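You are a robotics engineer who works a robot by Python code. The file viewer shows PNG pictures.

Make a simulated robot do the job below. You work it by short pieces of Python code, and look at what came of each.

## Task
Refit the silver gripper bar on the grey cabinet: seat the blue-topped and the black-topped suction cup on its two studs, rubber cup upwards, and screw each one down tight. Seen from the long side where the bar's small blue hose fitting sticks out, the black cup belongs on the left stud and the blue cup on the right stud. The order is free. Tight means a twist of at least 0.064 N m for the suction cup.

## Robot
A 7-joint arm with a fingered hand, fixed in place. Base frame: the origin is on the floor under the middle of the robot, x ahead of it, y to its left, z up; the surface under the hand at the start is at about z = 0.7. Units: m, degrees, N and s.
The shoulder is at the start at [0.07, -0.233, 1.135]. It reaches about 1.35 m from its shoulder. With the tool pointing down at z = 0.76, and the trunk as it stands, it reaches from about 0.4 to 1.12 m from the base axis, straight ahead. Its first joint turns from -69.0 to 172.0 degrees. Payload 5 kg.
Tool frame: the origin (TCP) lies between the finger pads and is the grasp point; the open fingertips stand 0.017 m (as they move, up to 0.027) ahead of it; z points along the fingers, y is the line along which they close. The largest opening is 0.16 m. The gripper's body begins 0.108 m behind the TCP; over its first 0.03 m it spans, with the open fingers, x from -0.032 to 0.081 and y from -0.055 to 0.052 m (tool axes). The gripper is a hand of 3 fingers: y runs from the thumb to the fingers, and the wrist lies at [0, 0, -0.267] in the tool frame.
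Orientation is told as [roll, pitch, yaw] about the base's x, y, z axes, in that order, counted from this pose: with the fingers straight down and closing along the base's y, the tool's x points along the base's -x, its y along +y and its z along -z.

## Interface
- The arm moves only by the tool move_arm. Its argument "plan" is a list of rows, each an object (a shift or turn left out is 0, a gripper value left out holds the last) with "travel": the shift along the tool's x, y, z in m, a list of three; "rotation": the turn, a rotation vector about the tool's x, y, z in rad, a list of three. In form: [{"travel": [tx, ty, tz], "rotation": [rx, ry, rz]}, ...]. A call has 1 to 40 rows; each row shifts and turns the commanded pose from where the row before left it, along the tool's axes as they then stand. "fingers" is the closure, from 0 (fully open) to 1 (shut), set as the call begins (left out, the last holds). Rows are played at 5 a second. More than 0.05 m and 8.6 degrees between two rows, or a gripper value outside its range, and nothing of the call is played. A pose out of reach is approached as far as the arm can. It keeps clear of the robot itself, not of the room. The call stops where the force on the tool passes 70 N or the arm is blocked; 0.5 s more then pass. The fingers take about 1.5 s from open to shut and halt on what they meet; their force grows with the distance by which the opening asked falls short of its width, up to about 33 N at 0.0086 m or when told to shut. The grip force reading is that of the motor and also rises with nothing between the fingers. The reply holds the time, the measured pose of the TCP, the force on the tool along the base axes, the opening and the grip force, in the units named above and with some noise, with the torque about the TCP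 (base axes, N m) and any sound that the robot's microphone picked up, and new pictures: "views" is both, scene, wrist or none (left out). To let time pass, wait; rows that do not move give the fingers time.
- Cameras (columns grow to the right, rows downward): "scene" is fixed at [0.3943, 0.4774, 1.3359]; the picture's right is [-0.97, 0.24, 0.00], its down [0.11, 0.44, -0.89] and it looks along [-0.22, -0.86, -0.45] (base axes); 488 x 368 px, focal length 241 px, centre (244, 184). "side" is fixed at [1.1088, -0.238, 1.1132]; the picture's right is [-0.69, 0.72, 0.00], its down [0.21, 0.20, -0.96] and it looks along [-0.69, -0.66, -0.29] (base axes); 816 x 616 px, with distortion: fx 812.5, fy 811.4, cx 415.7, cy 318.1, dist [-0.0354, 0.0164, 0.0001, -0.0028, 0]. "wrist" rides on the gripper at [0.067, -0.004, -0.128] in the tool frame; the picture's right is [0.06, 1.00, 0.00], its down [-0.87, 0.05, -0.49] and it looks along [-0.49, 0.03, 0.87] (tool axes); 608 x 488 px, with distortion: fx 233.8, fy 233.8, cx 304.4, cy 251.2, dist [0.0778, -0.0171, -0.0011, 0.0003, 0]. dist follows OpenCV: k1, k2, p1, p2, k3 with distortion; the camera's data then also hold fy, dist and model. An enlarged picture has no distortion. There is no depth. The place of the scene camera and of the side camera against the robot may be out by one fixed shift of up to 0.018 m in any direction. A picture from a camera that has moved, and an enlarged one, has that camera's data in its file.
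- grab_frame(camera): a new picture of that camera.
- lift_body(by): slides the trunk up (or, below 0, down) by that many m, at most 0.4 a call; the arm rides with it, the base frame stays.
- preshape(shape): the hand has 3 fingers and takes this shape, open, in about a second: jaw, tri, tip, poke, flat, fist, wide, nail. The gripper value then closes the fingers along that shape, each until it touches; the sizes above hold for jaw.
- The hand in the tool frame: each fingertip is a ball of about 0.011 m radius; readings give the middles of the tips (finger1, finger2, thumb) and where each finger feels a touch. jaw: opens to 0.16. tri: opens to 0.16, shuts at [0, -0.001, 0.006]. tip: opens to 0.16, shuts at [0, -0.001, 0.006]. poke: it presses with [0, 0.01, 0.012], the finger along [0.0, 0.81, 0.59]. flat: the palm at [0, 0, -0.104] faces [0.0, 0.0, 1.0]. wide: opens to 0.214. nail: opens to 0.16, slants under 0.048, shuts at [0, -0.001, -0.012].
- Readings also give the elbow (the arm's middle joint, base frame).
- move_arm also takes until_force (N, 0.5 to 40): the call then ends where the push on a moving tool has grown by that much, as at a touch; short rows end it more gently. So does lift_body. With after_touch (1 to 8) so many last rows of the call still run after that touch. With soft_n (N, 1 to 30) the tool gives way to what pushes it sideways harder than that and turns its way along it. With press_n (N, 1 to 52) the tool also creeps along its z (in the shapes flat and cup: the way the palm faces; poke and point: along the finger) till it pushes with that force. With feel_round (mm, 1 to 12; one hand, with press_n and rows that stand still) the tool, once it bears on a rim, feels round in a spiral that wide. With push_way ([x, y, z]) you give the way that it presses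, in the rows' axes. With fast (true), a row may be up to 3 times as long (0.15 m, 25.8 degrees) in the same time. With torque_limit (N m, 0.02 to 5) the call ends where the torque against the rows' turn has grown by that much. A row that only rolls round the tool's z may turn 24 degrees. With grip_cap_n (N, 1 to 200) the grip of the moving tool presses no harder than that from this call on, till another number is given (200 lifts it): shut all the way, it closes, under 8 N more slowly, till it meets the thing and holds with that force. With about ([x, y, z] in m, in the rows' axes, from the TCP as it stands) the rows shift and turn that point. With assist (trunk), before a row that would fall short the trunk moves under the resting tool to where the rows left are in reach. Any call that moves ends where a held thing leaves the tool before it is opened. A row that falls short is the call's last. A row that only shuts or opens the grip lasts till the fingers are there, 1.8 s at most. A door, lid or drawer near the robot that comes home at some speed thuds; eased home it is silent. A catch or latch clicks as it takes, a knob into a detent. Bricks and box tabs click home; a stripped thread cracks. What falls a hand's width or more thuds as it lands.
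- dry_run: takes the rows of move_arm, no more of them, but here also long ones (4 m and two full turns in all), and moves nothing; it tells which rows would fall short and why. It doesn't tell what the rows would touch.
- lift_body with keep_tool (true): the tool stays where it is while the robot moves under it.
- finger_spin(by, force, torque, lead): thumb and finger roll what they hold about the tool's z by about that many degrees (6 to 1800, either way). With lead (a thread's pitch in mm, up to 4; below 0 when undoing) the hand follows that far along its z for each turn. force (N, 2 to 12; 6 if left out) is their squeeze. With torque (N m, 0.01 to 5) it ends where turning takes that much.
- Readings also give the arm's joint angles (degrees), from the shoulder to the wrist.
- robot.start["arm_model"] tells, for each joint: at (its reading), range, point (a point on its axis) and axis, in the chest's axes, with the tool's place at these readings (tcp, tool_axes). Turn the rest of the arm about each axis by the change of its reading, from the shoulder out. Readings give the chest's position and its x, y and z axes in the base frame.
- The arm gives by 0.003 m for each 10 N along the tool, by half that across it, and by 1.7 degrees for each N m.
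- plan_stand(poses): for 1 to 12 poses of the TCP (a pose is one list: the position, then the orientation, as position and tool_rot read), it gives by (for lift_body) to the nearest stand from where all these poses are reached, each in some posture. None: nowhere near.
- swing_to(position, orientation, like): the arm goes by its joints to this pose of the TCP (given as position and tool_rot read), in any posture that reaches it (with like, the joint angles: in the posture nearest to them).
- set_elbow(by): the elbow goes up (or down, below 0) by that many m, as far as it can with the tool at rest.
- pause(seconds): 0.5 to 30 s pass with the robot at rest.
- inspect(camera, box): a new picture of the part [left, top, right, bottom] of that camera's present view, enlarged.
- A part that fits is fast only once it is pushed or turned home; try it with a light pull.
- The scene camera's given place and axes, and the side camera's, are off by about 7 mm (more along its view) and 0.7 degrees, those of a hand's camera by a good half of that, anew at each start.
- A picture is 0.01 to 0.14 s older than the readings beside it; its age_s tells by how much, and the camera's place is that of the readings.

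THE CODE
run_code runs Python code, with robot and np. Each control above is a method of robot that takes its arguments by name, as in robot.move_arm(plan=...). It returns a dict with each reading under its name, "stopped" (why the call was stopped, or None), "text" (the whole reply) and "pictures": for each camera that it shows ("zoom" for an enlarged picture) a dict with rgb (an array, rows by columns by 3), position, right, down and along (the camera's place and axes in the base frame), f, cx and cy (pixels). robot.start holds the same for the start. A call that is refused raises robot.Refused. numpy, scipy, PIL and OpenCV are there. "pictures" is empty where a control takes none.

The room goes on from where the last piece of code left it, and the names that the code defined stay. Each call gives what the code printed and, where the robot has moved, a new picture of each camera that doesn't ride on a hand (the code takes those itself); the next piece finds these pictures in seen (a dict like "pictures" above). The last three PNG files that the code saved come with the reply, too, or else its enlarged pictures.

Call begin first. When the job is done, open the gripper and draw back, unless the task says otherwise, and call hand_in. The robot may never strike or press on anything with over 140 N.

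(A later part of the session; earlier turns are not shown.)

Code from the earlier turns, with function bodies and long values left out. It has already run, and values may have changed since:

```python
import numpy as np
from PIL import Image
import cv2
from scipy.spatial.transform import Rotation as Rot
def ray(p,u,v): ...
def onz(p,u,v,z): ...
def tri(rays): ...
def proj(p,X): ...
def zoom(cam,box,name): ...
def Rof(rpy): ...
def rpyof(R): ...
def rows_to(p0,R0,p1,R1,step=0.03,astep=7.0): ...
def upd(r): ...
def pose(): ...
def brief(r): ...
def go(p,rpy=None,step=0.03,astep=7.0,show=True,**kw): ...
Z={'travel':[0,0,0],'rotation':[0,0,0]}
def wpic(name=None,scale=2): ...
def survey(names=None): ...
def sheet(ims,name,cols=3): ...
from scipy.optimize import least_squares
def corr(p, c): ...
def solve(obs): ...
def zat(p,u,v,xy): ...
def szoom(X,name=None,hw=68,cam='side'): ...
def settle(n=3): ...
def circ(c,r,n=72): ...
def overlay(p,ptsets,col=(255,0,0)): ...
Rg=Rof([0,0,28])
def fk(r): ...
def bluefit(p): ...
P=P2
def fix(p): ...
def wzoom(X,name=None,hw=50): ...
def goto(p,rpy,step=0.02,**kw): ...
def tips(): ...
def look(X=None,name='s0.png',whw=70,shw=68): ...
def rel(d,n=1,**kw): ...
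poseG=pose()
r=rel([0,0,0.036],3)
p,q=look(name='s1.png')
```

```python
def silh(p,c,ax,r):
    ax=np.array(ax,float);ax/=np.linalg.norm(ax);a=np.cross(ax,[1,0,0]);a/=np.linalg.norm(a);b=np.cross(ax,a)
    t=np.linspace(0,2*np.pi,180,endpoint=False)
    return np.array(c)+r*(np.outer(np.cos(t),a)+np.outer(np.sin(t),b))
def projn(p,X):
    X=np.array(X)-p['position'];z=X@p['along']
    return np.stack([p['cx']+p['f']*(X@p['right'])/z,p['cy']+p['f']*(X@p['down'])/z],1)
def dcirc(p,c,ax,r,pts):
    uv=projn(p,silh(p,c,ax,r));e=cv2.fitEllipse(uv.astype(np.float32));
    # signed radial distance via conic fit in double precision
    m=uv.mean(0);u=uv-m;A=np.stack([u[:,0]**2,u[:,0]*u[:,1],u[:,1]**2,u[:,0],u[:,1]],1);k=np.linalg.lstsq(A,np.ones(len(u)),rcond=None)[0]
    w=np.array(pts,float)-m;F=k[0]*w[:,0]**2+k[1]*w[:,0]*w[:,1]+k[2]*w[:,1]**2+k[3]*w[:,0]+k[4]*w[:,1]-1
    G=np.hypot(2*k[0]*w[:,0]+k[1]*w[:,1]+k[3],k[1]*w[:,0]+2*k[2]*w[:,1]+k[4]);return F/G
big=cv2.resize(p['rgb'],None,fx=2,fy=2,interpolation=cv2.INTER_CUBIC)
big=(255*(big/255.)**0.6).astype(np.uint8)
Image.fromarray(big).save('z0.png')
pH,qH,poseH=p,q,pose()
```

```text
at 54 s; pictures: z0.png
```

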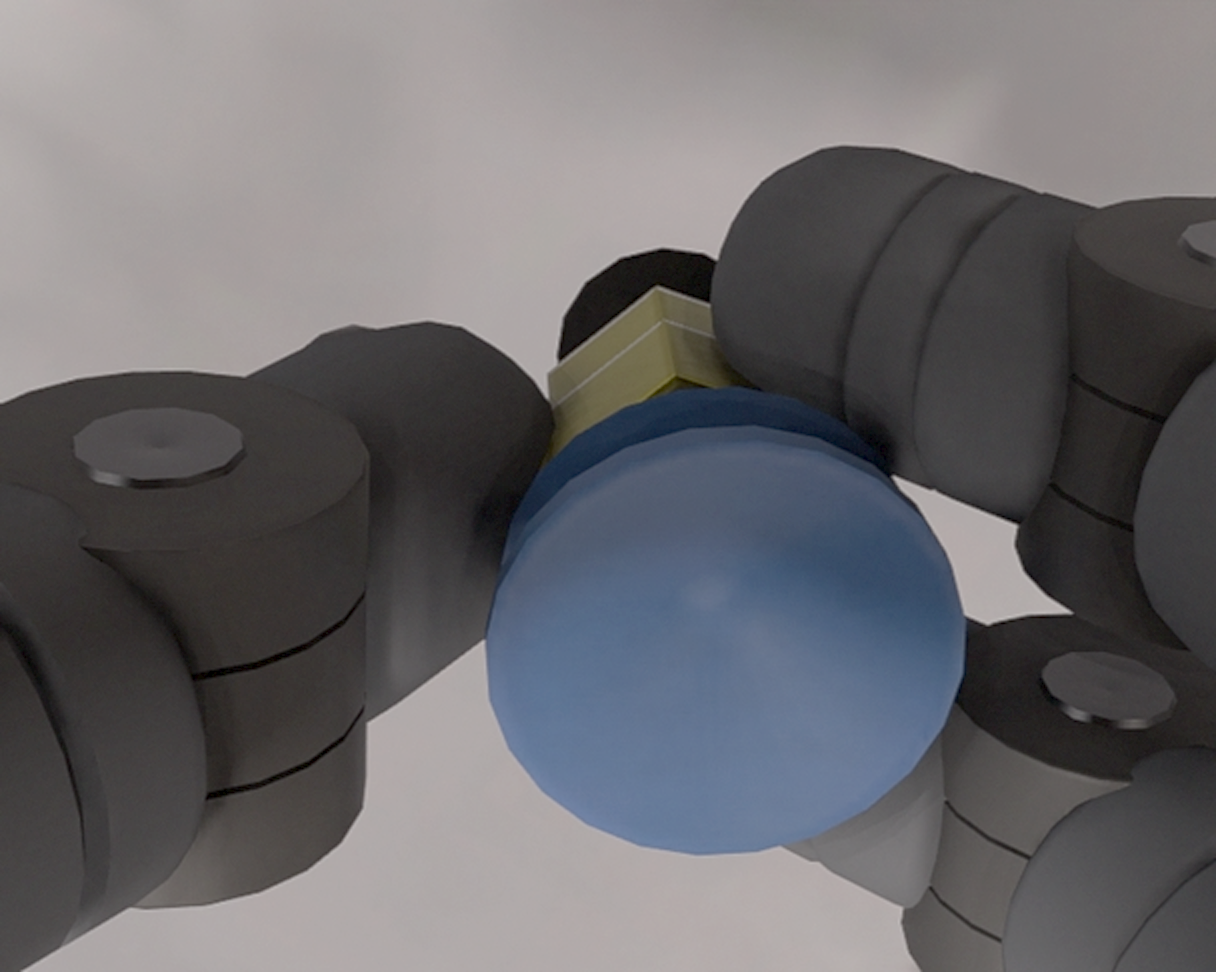

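```python
def fitcup(p,pose_,top,bot,Rt=0.0146,Rb=0.0086,H=0.0493):
    pos,R=pose_
    def res(x):
        b=pos+R@x[:3];ax=R@np.array([x[3],x[4],-1]);ax/=np.linalg.norm(ax)
        return np.concatenate([dcirc(p,b+H*ax,ax,Rt,top),dcirc(p,b,ax,Rb,bot)])
    s=least_squares(res,[0,0.002,0.028,0,0],x_scale=[1e-3]*3+[0.02]*2)
    print('bottom in tool',s.x[:3].round(4),'lean deg',np.degrees(s.x[3:]).round(2),'res',s.fun.round(1))
    return s.x
top=np.array([(487,640),(498,715),(580,820),(712,855),(845,815),(945,715),(965,635),(905,510),(740,440)])/2
bot=np.array([(560,345),(575,298),(620,260),(662,249),(705,255)])/2
xc=fitcup(pH,poseH,top,bot)
pos,R=poseH;b=pos+R@xc[:3];ax=R@np.array([xc[3],xc[4],-1])
print(projn(qH,[b,b+0.0493*ax]))
print('table in model',(poseG[0]+poseG[1]@xc[:3]))
```

```text
bottom in tool [-0.0009  0.0042  0.0283] lean deg [0.09 2.9 ] res [ 0.1 -1.4  0.9  1.1 -1.4  0.2  1.1 -1.9  1.3 -0.   0.2 -0.1  0.1  0.2]
[[448.71010242 481.74488485]
 [465.61706738 220.27704735]]
table in model [ 0.52037982 -0.74597922  0.70128553]
at 54 s; pictures: none, as the robot has not moved
```

```python
def upright(xc,yaw):
    R0=Rof([0,0,yaw]);a=R0@np.array([xc[3],xc[4],-1]);a/=np.linalg.norm(a)
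    k=np.cross(a,[0,0,1]);return Rot.from_rotvec(k/np.linalg.norm(k)*np.arcsin(np.linalg.norm(k))).as_matrix()@R0
Ru=upright(xc,28);print(rpyof(Ru))
hole=P['hR'].copy();hole[2]=0.729
t=hole-Ru@xc[:3];print(t)
goto(np.array([t[0],t[1],0.795]),rpyof(Ru),step=0.015)
r=goto(t+[0,0,0.012],rpyof(Ru),step=0.006)
p,q=look(hole+[0,0,0.015],whw=60)
print(r['fingertips'])
```

```text
[ 2.89646514  0.08941812 28.00226065]
[ 0.6471575  -0.90767406  0.75706834]
{'time_s': 57.8, 'position': [0.6488, -0.9099, 0.7979], 'tool_rot': [2.4, 0.1, 27.9], 'wrist_force': [0.8, -0.7, 0.8], 'moment': [0.0, -0.01, -0.03], 'gripper_width': 0.009, 'grasp_force': 8.5, 'stopped': None}
{'time_s': 59.7, 'position': [0.647, -0.907, 0.7676], 'tool_rot': [3.3, 0.2, 28.0], 'wrist_force': [0.5, -0.5, -0.4], 'moment': [0.05, 0.01, 0.0], 'gripper_width': 0.009, 'grasp_force': 8.6, 'stopped': None}
[[0.0141, 0.0124, 0.0066], [-0.0151, 0.0118, 0.0064], [-0.0004, -0.0151, 0.0048]]
at 60 s; pictures: scene, side, s0.png
```

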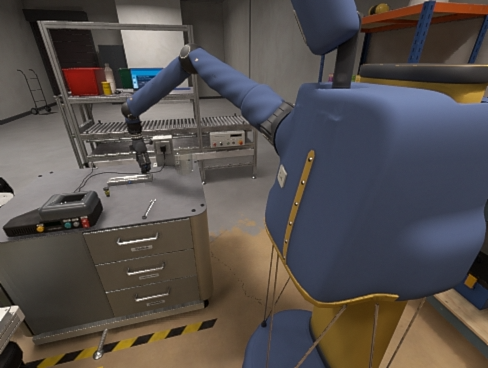

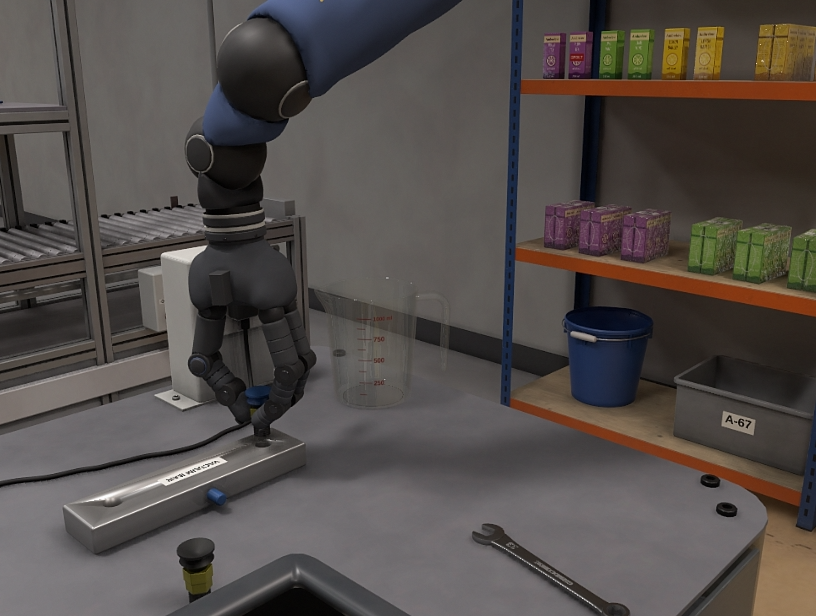

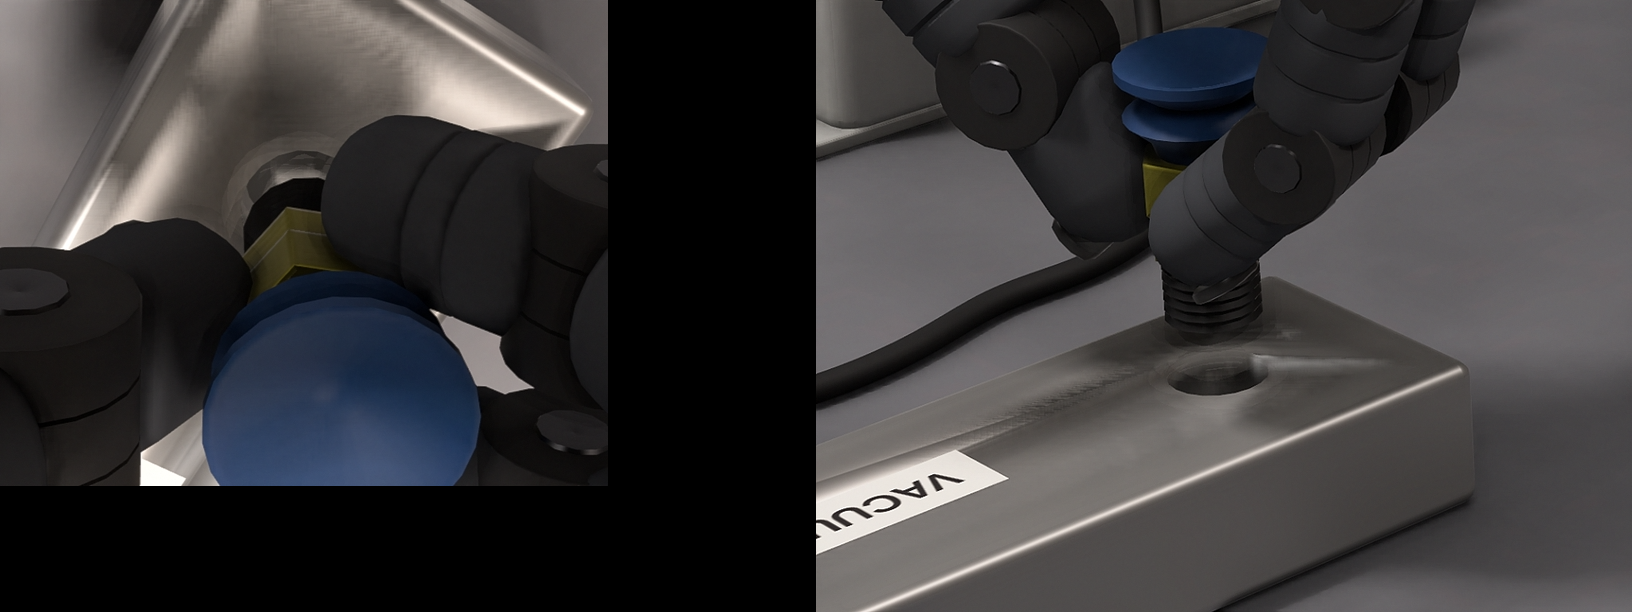

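```python
def bright(im,s=2,g=0.6):
    big=cv2.resize(im,None,fx=s,fy=s,interpolation=cv2.INTER_CUBIC) if s!=1 else im
    return (255*(big/255.)**g).astype(np.uint8)
r=upd(robot.pause(seconds=1));print(r['fingertips'],r['touch'],r['gripper_width'])
pos,R=pose()
pH=wzoom(pos,hw=70);poseH=pose()
qH=szoom(hole+[0.002,-0.003,0.03],hw=68)
Image.fromarray(bright(pH['rgb'])).save('z0.png');Image.fromarray(bright(qH['rgb'],1.5)).save('z1.png')
print(projn(qH,[hole,hole+[0,0,0.01],hole+[0,0,0.0593]])*1.5)
print(projn(pH,[P['hR']])*2)
```

```text
[[0.0141, 0.0124, 0.0066], [-0.0151, 0.0118, 0.0064], [-0.0004, -0.0151, 0.0048]] [[0.0093, 0.0091, 0.0059], [-0.0074, 0.0087, 0.0051], [-0.0015, -0.0055, 0.0037]] 0.009
[[657.72140778 695.81754642]
 [653.38326064 619.41826556]
 [631.57046657 235.27228696]]
[[643.21619984 310.55601342]]
at 61 s; pictures: scene, side, z0.png, z1.png
```

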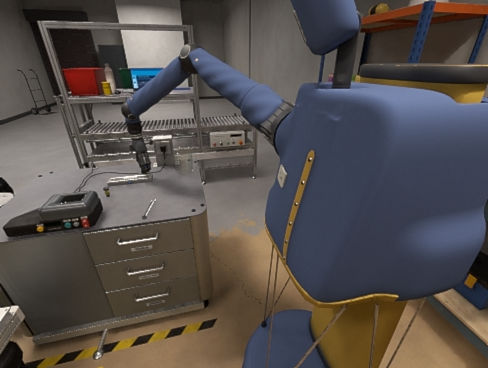

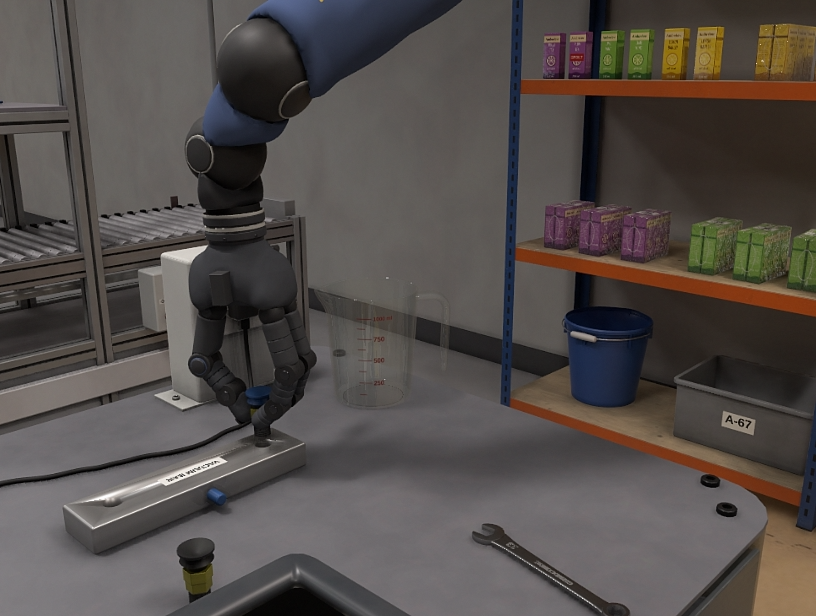

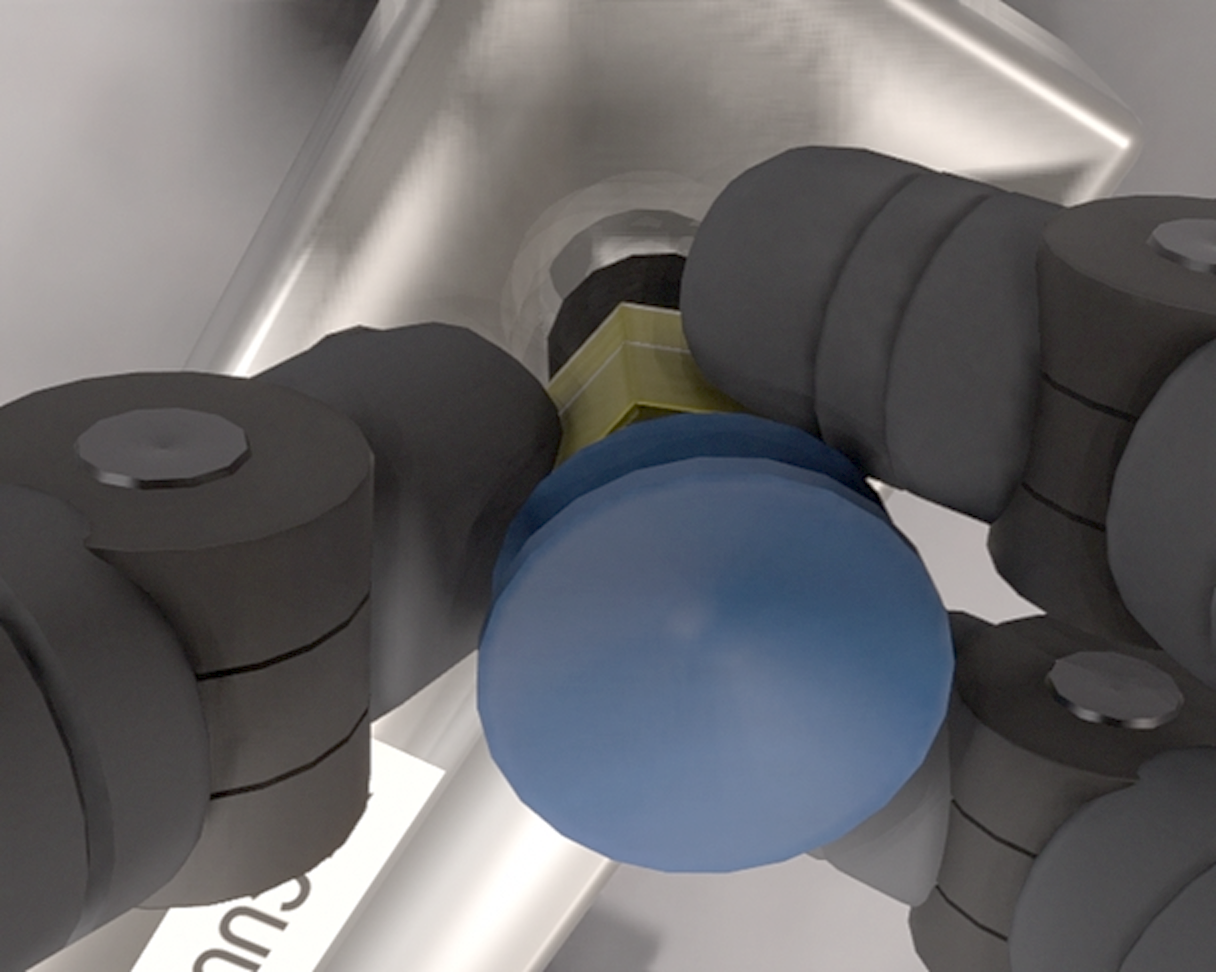

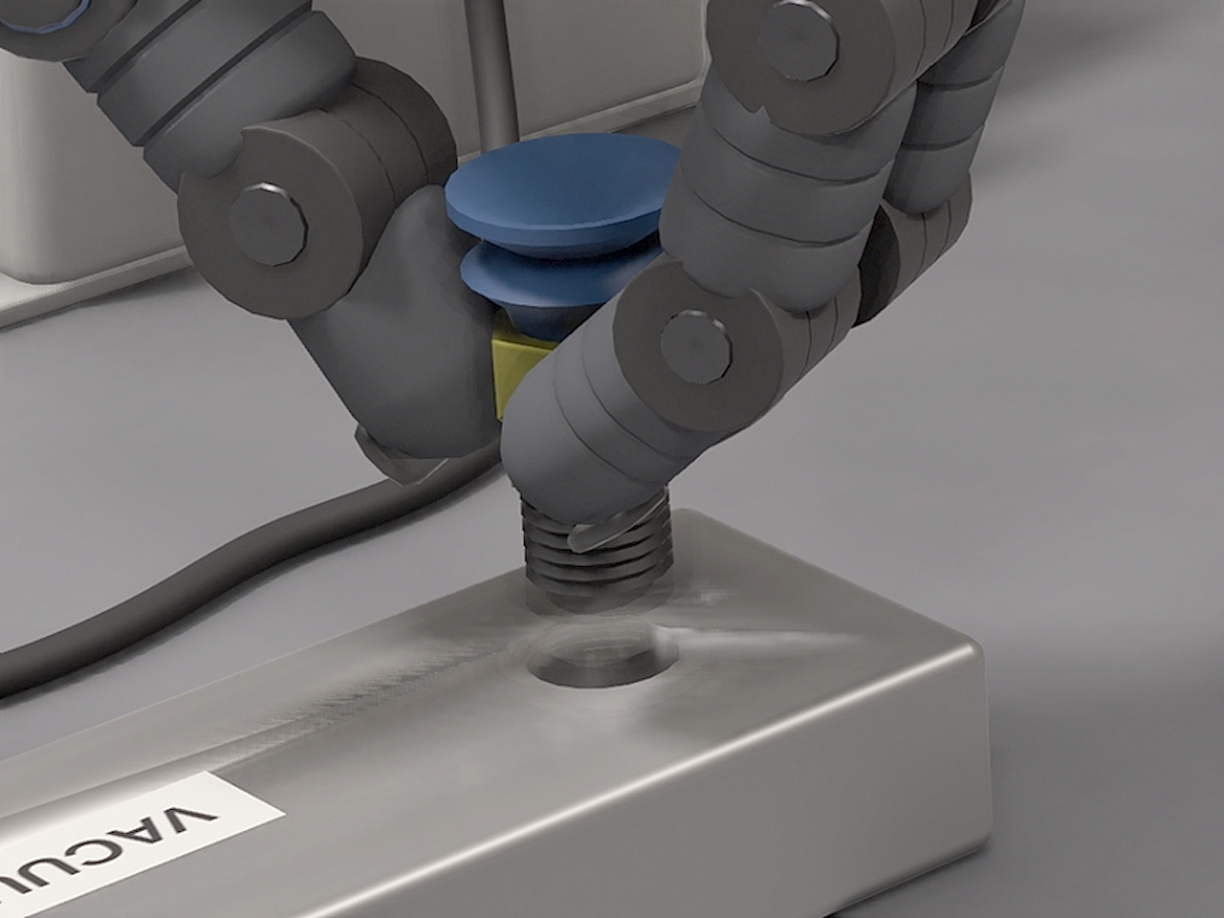

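```python
top=np.array([(478,680),(492,750),(560,832),(700,872),(840,835),(930,745),(955,660),(895,535),(740,473)])/2
bot=np.array([(549,350),(563,302),(606,265),(648,255),(683,256)])/2
xc=fitcup(pH,poseH,top,bot)
pos,R=poseH;b=pos+R@xc[:3];ax=R@np.array([xc[3],xc[4],-1]);print('bottom',b,'axis deg',np.degrees(ax[:2]))
def fithole(p,pts,z,r=0.0086):
    s=least_squares(lambda x:dcirc(p,[x[0],x[1],z],[0,0,1],r,pts),onz(p,*np.mean(pts,0),z)[:2]+(pose()[1]@[-0.005,0,0])[:2],x_scale=1e-3)
    return np.array([*s.x,z]),s.fun.round(1)
hp=np.array([(551,275),(562,249),(597,220),(636,210),(678,212),(700,222)])/2
for z in (0.727,0.729,0.731): print(fithole(pH,hp,z))
print(projn(qH,[b,b+0.0493*ax])*1.5)
```

```text
bottom in tool [-0.0011  0.0033  0.0279] lean deg [-1.59  3.51] res [ 0.2 -0.4  0.1 -0.  -0.1 -0.3  1.  -0.9  0.4 -0.3  0.5  0.2 -0.6  0.2]
bottom [ 0.64536238 -0.90202282  0.7400415 ] axis deg [1.47821282 1.02216336]
(array([ 0.6458387 , -0.90149384,  0.727     ]), array([-0.3,  0.7,  0.1, -0.9,  0.2,  0.4]))
(array([ 0.64533805, -0.90193648,  0.729     ]), array([-0.5,  0.7,  0.2, -0.8,  0.2,  0.2]))
(array([ 0.64483724, -0.90237933,  0.731     ]), array([-0.6,  0.7,  0.3, -0.7,  0.2,  0. ]))
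[[653.62401003 612.35711128]
 [627.34633846 232.10054332]]
at 61 s; pictures: none, as the robot has not moved
```

```python
hole=np.array([0.6453,-0.9020,0.729])
Ru=upright(xc,28);print(rpyof(Ru))
t=hole-Ru@xc[:3]
r=goto(t+[0,0,0.004],rpyof(Ru),step=0.002)
def cupnow():
    pos,R=pose();b=pos+R@xc[:3];ax=R@np.array([xc[3],xc[4],-1]);print('bottom-hole mm',((b-hole)*1000).round(1),'axis deg',np.degrees(ax[:2]).round(1));return b
cupnow()
def look2(name='s0.png',X=None):
    pos,R=pose()
    p=wzoom(pos,hw=70);q=szoom((hole if X is None else X)+[0.002,-0.003,0.02],hw=68)
    sheet([bright(p['rgb'],1.26),bright(q['rgb'],1)],name,2);return p,q
p,q=look2();print(r['fingertips'])
```

```text
[ 3.50503815 -1.58169198 27.95160226]
{'time_s': 62.3, 'position': [0.6472, -0.9075, 0.7598], 'tool_rot': [3.6, -1.9, 28.0], 'wrist_force': [-0.2, -0.8, -0.9], 'moment': [0.0, 0.03, 0.0], 'gripper_width': 0.009, 'grasp_force': 8.5, 'stopped': None}
bottom-hole mm [ 1.3 -0.1  3.2] axis deg [-0.2 -0.2]
[[0.0141, 0.0124, 0.0066], [-0.0151, 0.0118, 0.0064], [-0.0004, -0.0151, 0.0048]]
at 62 s; pictures: scene, side, s0.png
```

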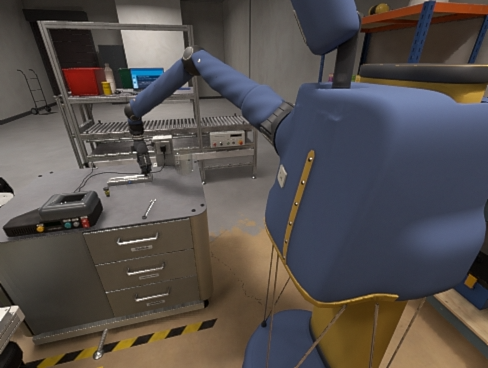

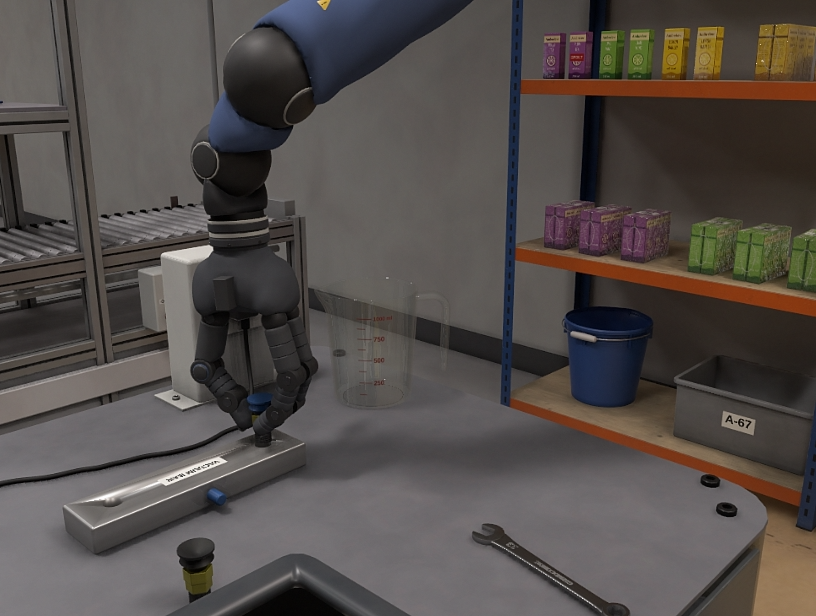

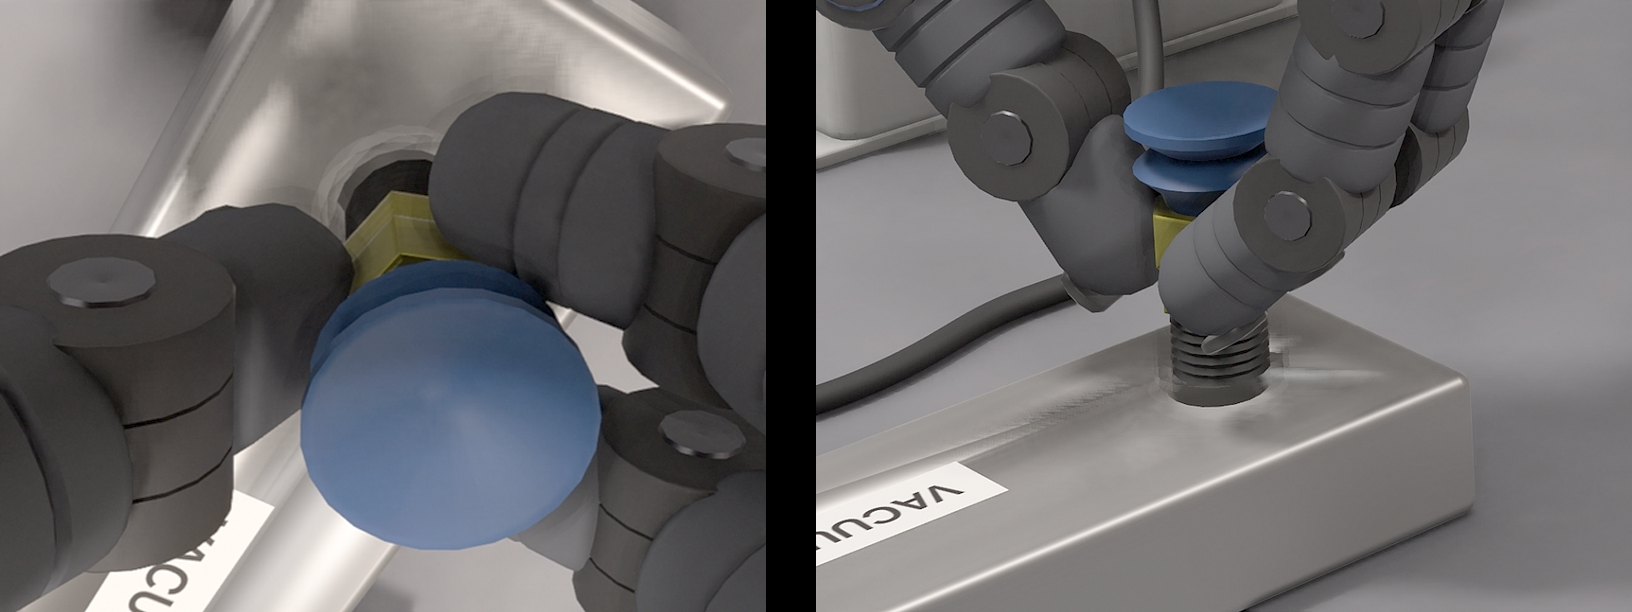

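```python
pos,R=pose()
dy=-0.0005*Rg[:,1]
rows=[{'travel':(R.T@(dy+[0,0,-0.0005])).tolist(),'rotation':[0,0,0]}]+[{'travel':(R.T@[0,0,-0.0007]).tolist(),'rotation':[0,0,0]}]*14
r=upd(robot.move_arm(plan=rows,until_force=2.0));print(r['text'][:600])
r=upd(robot.pause(seconds=1));print(r['mean force'],r['fingertips']);cupnow()
p,q=look2()
```

```text
time_s: 65.6
position: [0.6457, -0.9071, 0.7502]
tool_rot: [3.6, -1.9, 28.0]
wrist_force: [0.3, 0.2, -0.3]
moment: [0.04, -0.01, -0.02]
gripper_width: 0.009
grasp_force: 8.1
shape: tip
fingertips: [[0.0141, 0.0124, 0.0066], [-0.0151, 0.0118, 0.0064], [-0.0004, -0.0151, 0.0048]]
touch: [[0.009, 0.0082, 0.0057], [-0.0075, 0.0097, 0.0047], [-0.0011, -0.0049, 0.0038]]
joint angles: [-43.6, 123.2, -5.8, 72.6, -40.7, 40.5, -15.6]
elbow: [0.3097, -0.7052, 1.3307]
joints allow a turn about the tool's z of: [210.0, -210.0]
trunk travel left (down, up): [-0.525, 0.415]
chest position: [0.0041, -0.0075, 
[-0.14, -0.02, -0.38] [[0.0141, 0.0124, 0.0066], [-0.0151, 0.0118, 0.0064], [-0.0004, -0.0151, 0.0048]]
bottom-hole mm [ 0.2  0.4 -6.6] axis deg [-0.2 -0.2]
at 67 s; pictures: scene, side, s0.png
```

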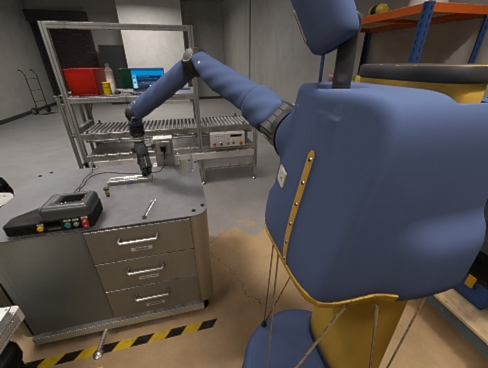

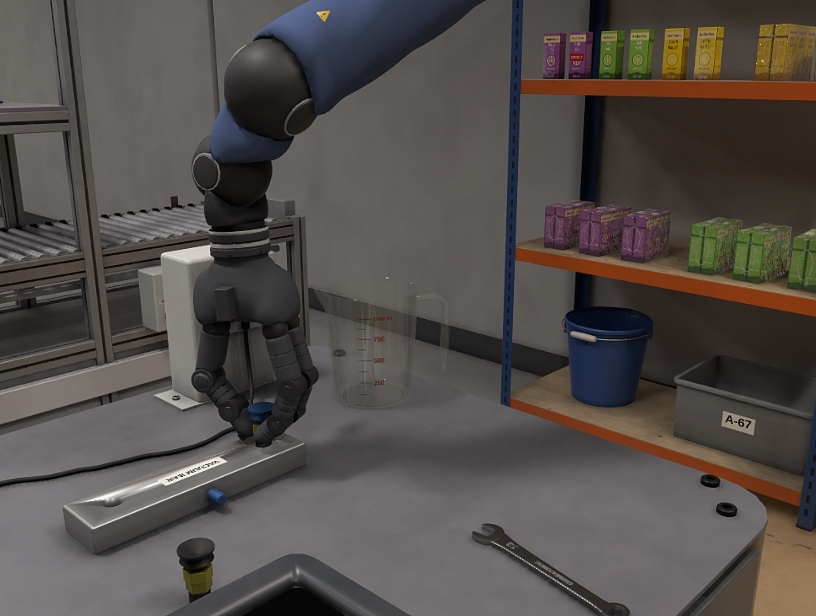

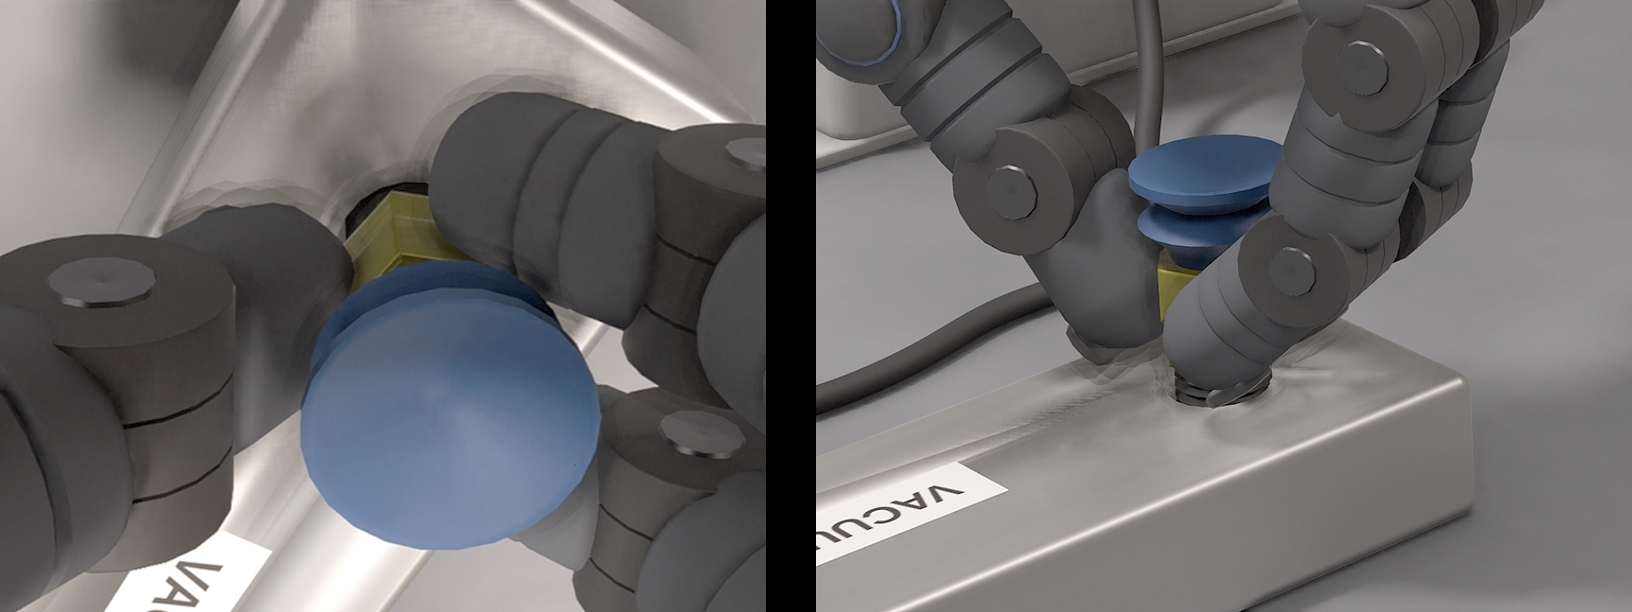

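```python
pos,R=pose()
dy=-0.0007*Rg[:,1]
rows=[{'travel':(R.T@(dy)).tolist(),'rotation':[0,0,0]}]+[{'travel':(R.T@[0,0,-0.0004]).tolist(),'rotation':[0,0,0]}]*10
r=upd(robot.move_arm(plan=rows,until_force=2.0));print(r['stopped'],r['text'][:500])
r=upd(robot.pause(seconds=1));print(r['mean force'],r['fingertips'],r['touch']);cupnow()
p,q=look2()
```

```text
stopped in row 11: the force on the tool changed by as much as was asked; the commanded pose now lies on the row's line, as far along as the tool got time_s: 69.2
position: [0.6469, -0.9085, 0.7463]
tool_rot: [3.5, -1.9, 28.1]
wrist_force: [-0.7, 0.2, 0.9]
moment: [-0.04, -0.01, 0.03]
gripper_width: 0.0092
grasp_force: 8.5
shape: tip
fingertips: [[0.015, 0.0134, 0.0045], [-0.0151, 0.0118, 0.0064], [-0.0004, -0.0151, 0.0048]]
touch: [[0.0089, 0.0079, 0.005], [-0.0081, 0.0089, 0.0045], [0.0003, -0.0073, 0.005]]
joint angles: [-44.2, 123.1, -5.5, 72.3, -40.5, 40.5, -15.5]
elbow: [0.3099, -0.7054, 1.3261]
joints allow a turn about the tool's z of
[0.28, 0.15, 0.74] [[0.015, 0.0134, 0.0045], [-0.0151, 0.0118, 0.0064], [-0.0004, -0.0151, 0.0048]] [[0.0088, 0.0076, 0.0059], [-0.0075, 0.0094, 0.0043], [-0.0001, -0.0074, 0.006]]
bottom-hole mm [  1.   -1.2 -10.3] axis deg [-0.3 -0.1]
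at 70 s; pictures: scene, side, s0.png
```

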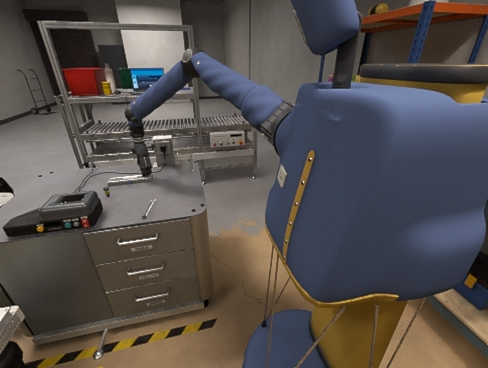

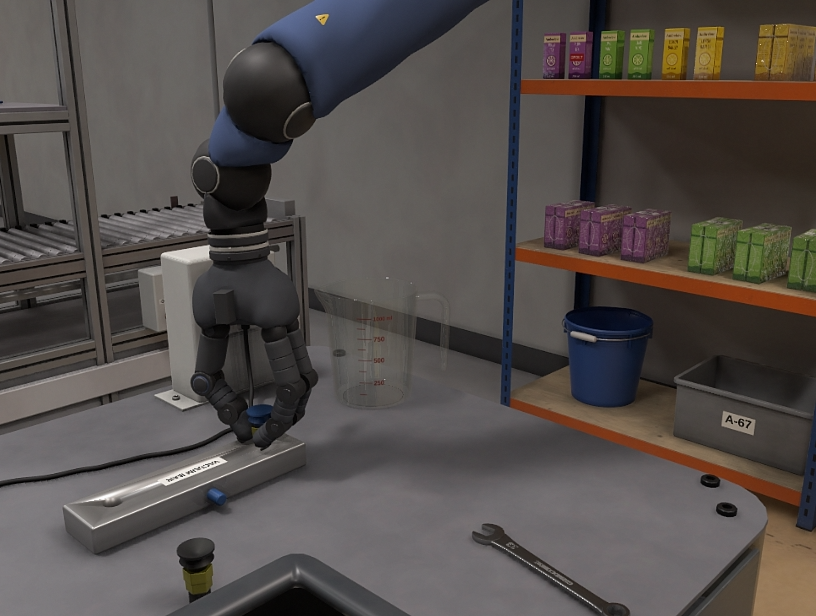

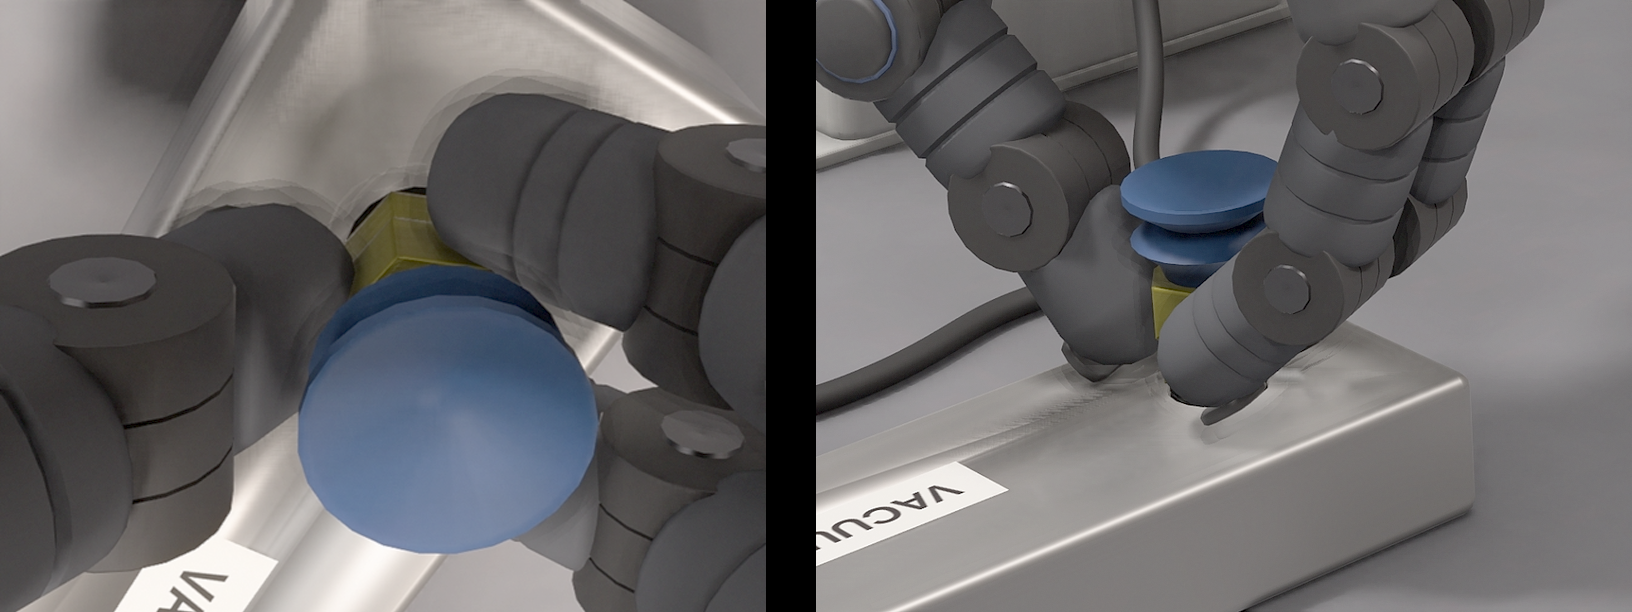

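```python
r=upd(robot.move_arm(plan=[Z]*3,fingers=1.0,grip_cap_n=3));brief(r)
r=rel([0,0,0.0006]);brief(r)
r=upd(robot.move_arm(plan=[Z]*4,fingers=0.88));brief(r)
r=rel([0,0,0.002]);brief(r)
r=upd(robot.move_arm(plan=[Z]*4,fingers=0.66));brief(r)
r=rel([0,0,0.03],4)
gb=hole-Rg@np.array([0,0.002,0])
r=goto(np.array([gb[0],gb[1],0.79]),[0,0,28],step=0.004)
p=wzoom(hole+[0,0,0.025],hw=50);q=szoom(hole+[0.002,-0.003,0.02],hw=68)
sheet([bright(p['rgb'],1.26),bright(q['rgb'],1)],'s0.png',2)
```

```text
{'time_s': 71.3, 'position': [0.6469, -0.9085, 0.7466], 'tool_rot': [3.5, -1.9, 28.1], 'wrist_force': [-0.5, 1.0, 1.4], 'moment': [-0.03, 0.01, 0.0], 'gripper_width': 0.0088, 'grasp_force': 2.9, 'stopped': None}
{'time_s': 72.0, 'position': [0.6459, -0.9081, 0.7465], 'tool_rot': [3.5, -1.9, 28.1], 'wrist_force': [-1.2, 0.9, 0.8], 'moment': [0.0, -0.02, -0.02], 'gripper_width': 0.0083, 'grasp_force': 2.4, 'stopped': None}
{'time_s': 73.9, 'position': [0.6459, -0.9082, 0.7469], 'tool_rot': [3.5, -1.9, 28.1], 'wrist_force': [0.4, -0.6, 2.0], 'moment': [-0.04, 0.02, -0.04], 'gripper_width': 0.0194, 'grasp_force': 0.1, 'stopped': None}
{'time_s': 74.9, 'position': [0.6457, -0.9079, 0.7503], 'tool_rot': [3.5, -1.9, 28.1], 'wrist_force': [-0.1, -0.3, 0.6], 'moment': [0.0, 0.01, 0.0], 'gripper_width': 0.0178, 'grasp_force': 0.1, 'stopped': None}
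{'time_s': 76.3, 'position': [0.6456, -0.9079, 0.7504], 'tool_rot': [3.5, -1.9, 28.1], 'wrist_force': [0.8, 0.0, -0.2], 'moment': [-0.02, 0.0, 0.04], 'gripper_width': 0.0536, 'grasp_force': 0.0, 'stopped': None}
{'time_s': 79.1, 'position': [0.6471, -0.9027, 0.7912], 'tool_rot': [-0.1, 0.0, 28.2], 'wrist_force': [-0.9, 1.0, 0.1], 'moment': [0.01, 0.0, 0.03], 'gripper_width': 0.0536, 'grasp_force': 0.0, 'stopped': None}
at 79 s; pictures: scene, side, s0.png
```

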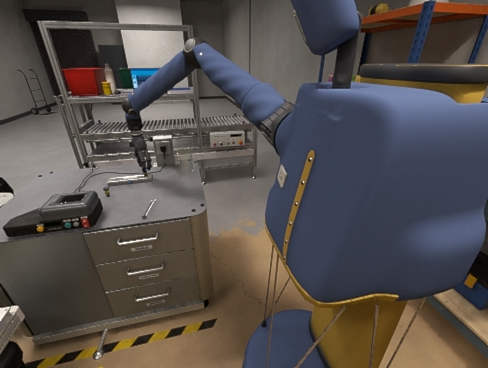

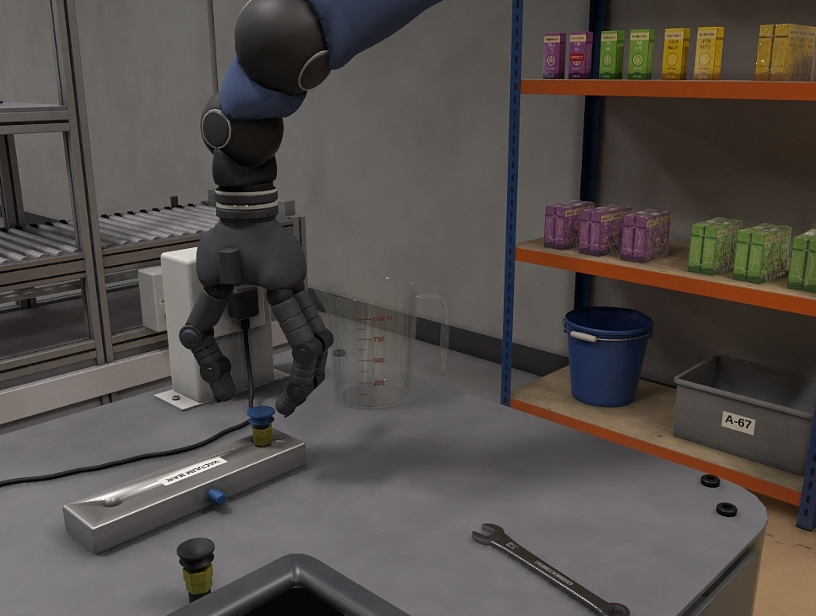

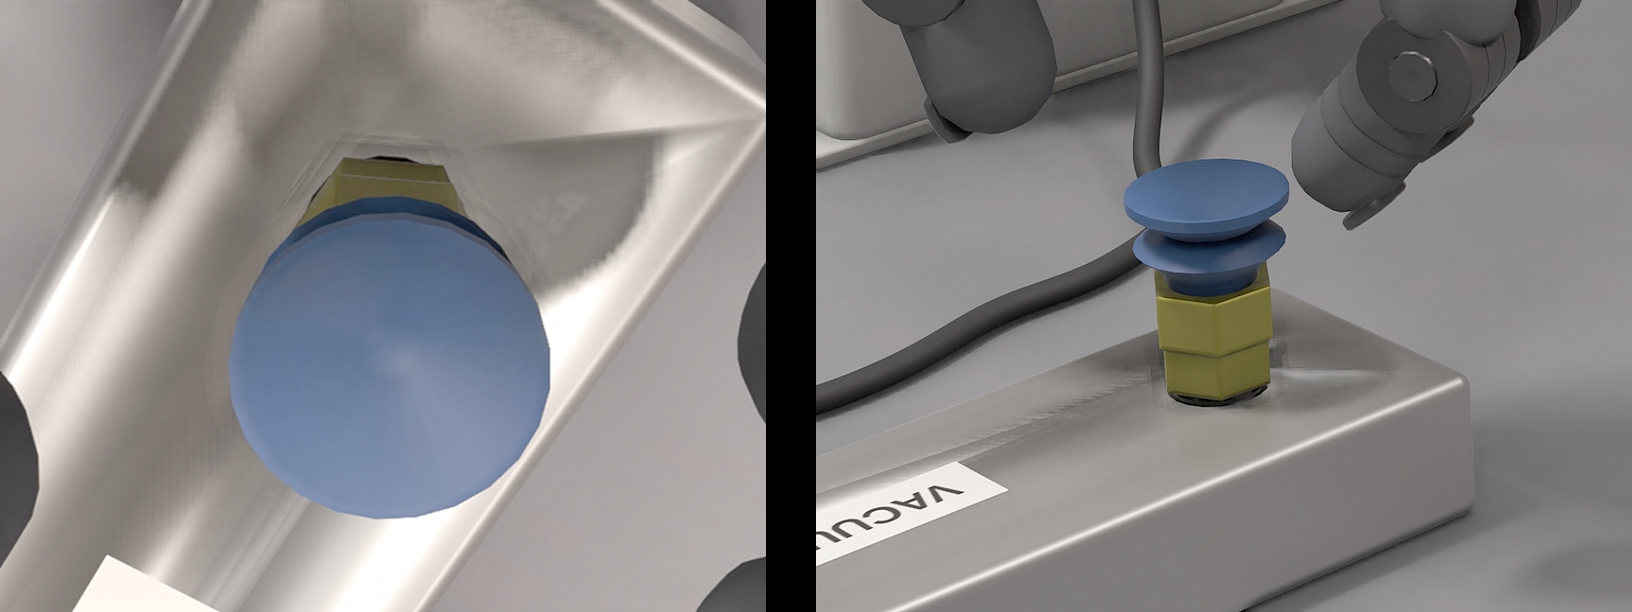

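```python
def fittop(p,pts,guess,Rt=0.0146):
    s=least_squares(lambda x:dcirc(p,x,[0,0,1],Rt,pts),guess,x_scale=1e-3);print('top',s.x.round(4),s.fun.round(1));return s.x
tp=np.array([(230,365),(246,432),(305,497),(388,518),(470,497),(532,432),(550,355),(515,270),(385,222),(262,275)])/1.26
ct=fittop(p,tp,hole+[0,0,0.038])
qB0=q
print('side: heights',zat(q,1206.5-816,190,hole[:2])[2]-zat(q,1217.5-816,383,hole[:2])[2])
gb=np.array([0.6455,-0.9020,0])-Rg@np.array([0,0.002,0])
r=goto(np.array([gb[0],gb[1],0.7665]),[0,0,28],step=0.005)
r=upd(robot.move_arm(plan=[Z]*4,fingers=0.76));brief(r)
p,q=look2()
```

```text
top [ 0.6464 -0.9014  0.767 ] [-0.4 -1.1  1.1  0.4  0.  -1.7  0.3  2.2 -2.4  1.8]
side: heights 0.03770038051331848
{'time_s': 80.8, 'position': [0.6474, -0.9035, 0.7663], 'tool_rot': [0.0, 0.0, 28.0], 'wrist_force': [-0.6, -0.7, -0.6], 'moment': [0.02, 0.01, -0.01], 'gripper_width': 0.0536, 'grasp_force': 0.1, 'stopped': None}
{'time_s': 82.4, 'position': [0.6474, -0.9035, 0.7663], 'tool_rot': [0.0, 0.0, 28.0], 'wrist_force': [-0.6, 0.1, -1.2], 'moment': [-0.02, 0.0, -0.02], 'gripper_width': 0.038, 'grasp_force': 0.1, 'stopped': None}
at 82 s; pictures: scene, side, s0.png
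```

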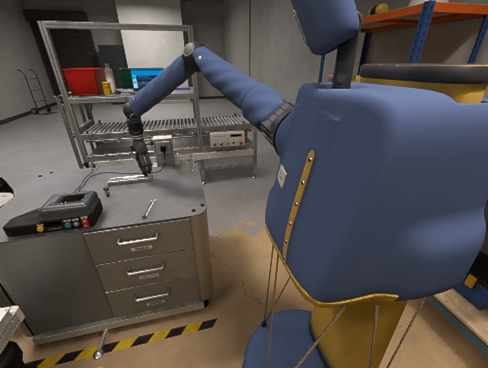

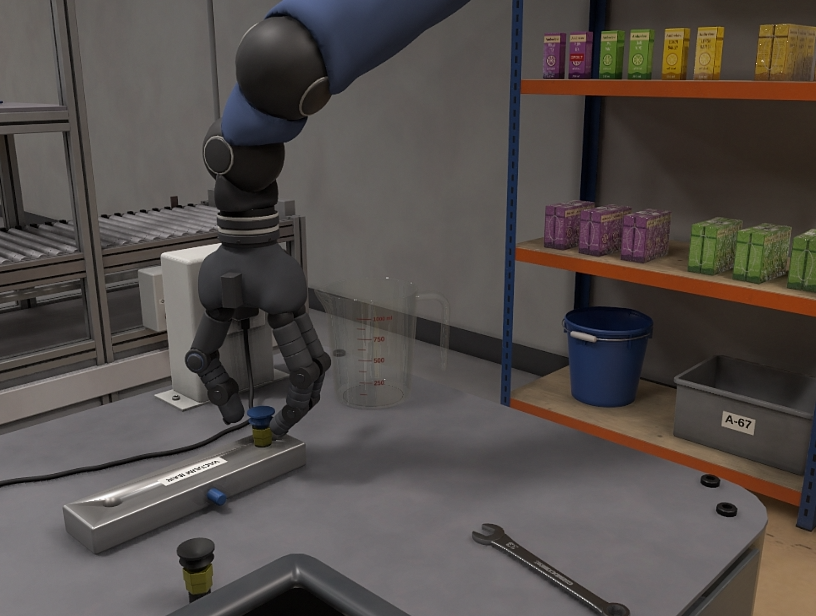

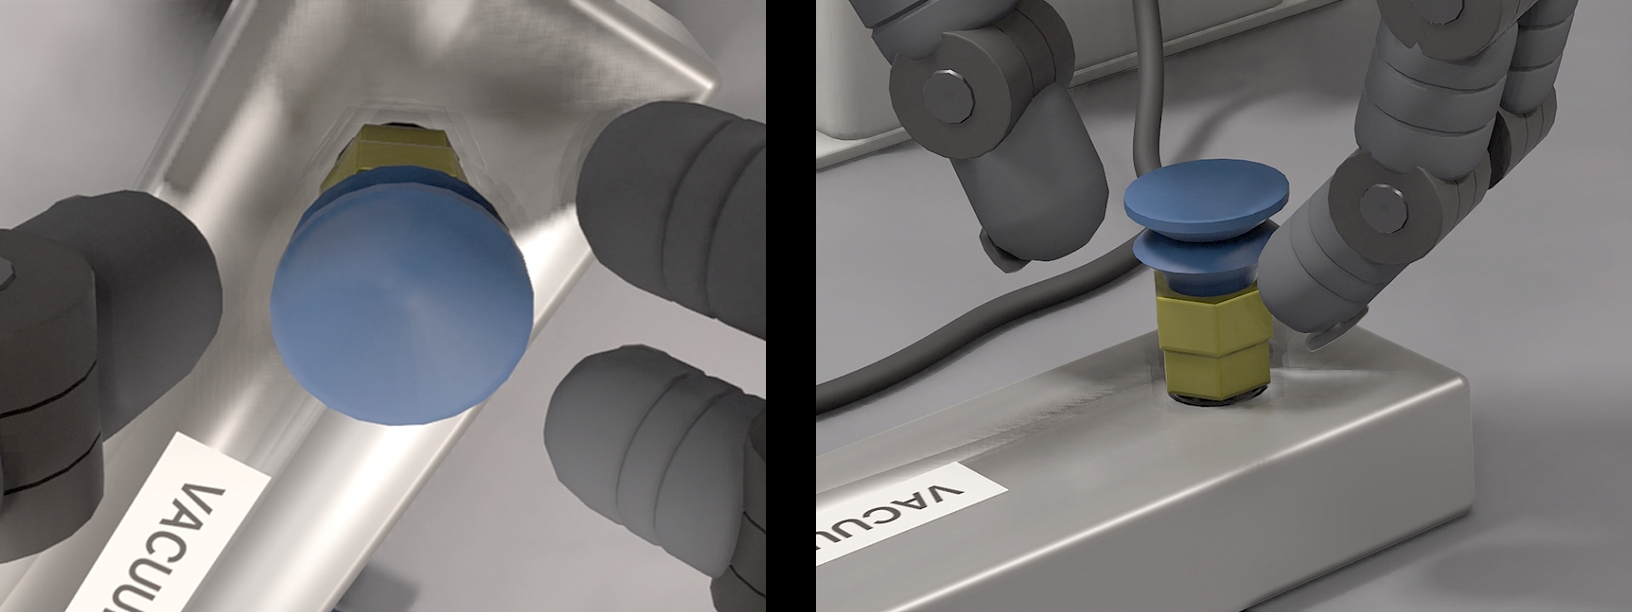

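```python
r=upd(robot.move_arm(plan=[Z]*8,fingers=1.0,grip_cap_n=4));print(r['text'][:560])
r=upd(robot.pause(seconds=1));print(r['mean force'])
p,q=look2()
```

```text
time_s: 85.0
position: [0.6473, -0.9033, 0.7664]
tool_rot: [-0.1, -0.1, 28.0]
wrist_force: [0.0, 0.1, -0.2]
mean force: [-0.2, 0.4, 0.13]
moment: [-0.01, 0.02, -0.02]
gripper_width: 0.0189
grasp_force: 2.7
shape: tip
fingertips: [[0.0151, 0.0201, 0.007], [-0.0143, 0.0174, 0.0055], [-0.0004, -0.0241, 0.0052]]
touch: [[0.0085, 0.0128, 0.0074], [-0.0082, 0.0096, 0.006], [0.0026, -0.0131, 0.0051]]
joint angles: [-40.5, 124.4, -7.2, 76.1, -42.0, 35.8, -14.3]
elbow: [0.3026, -0.699, 1.3496]
joints allow a turn about the tool's z of: [200.0, -200.0]
trunk trave
[-0.42, 0.71, 0.17]
at 86 s; pictures: scene, side, s0.png
```

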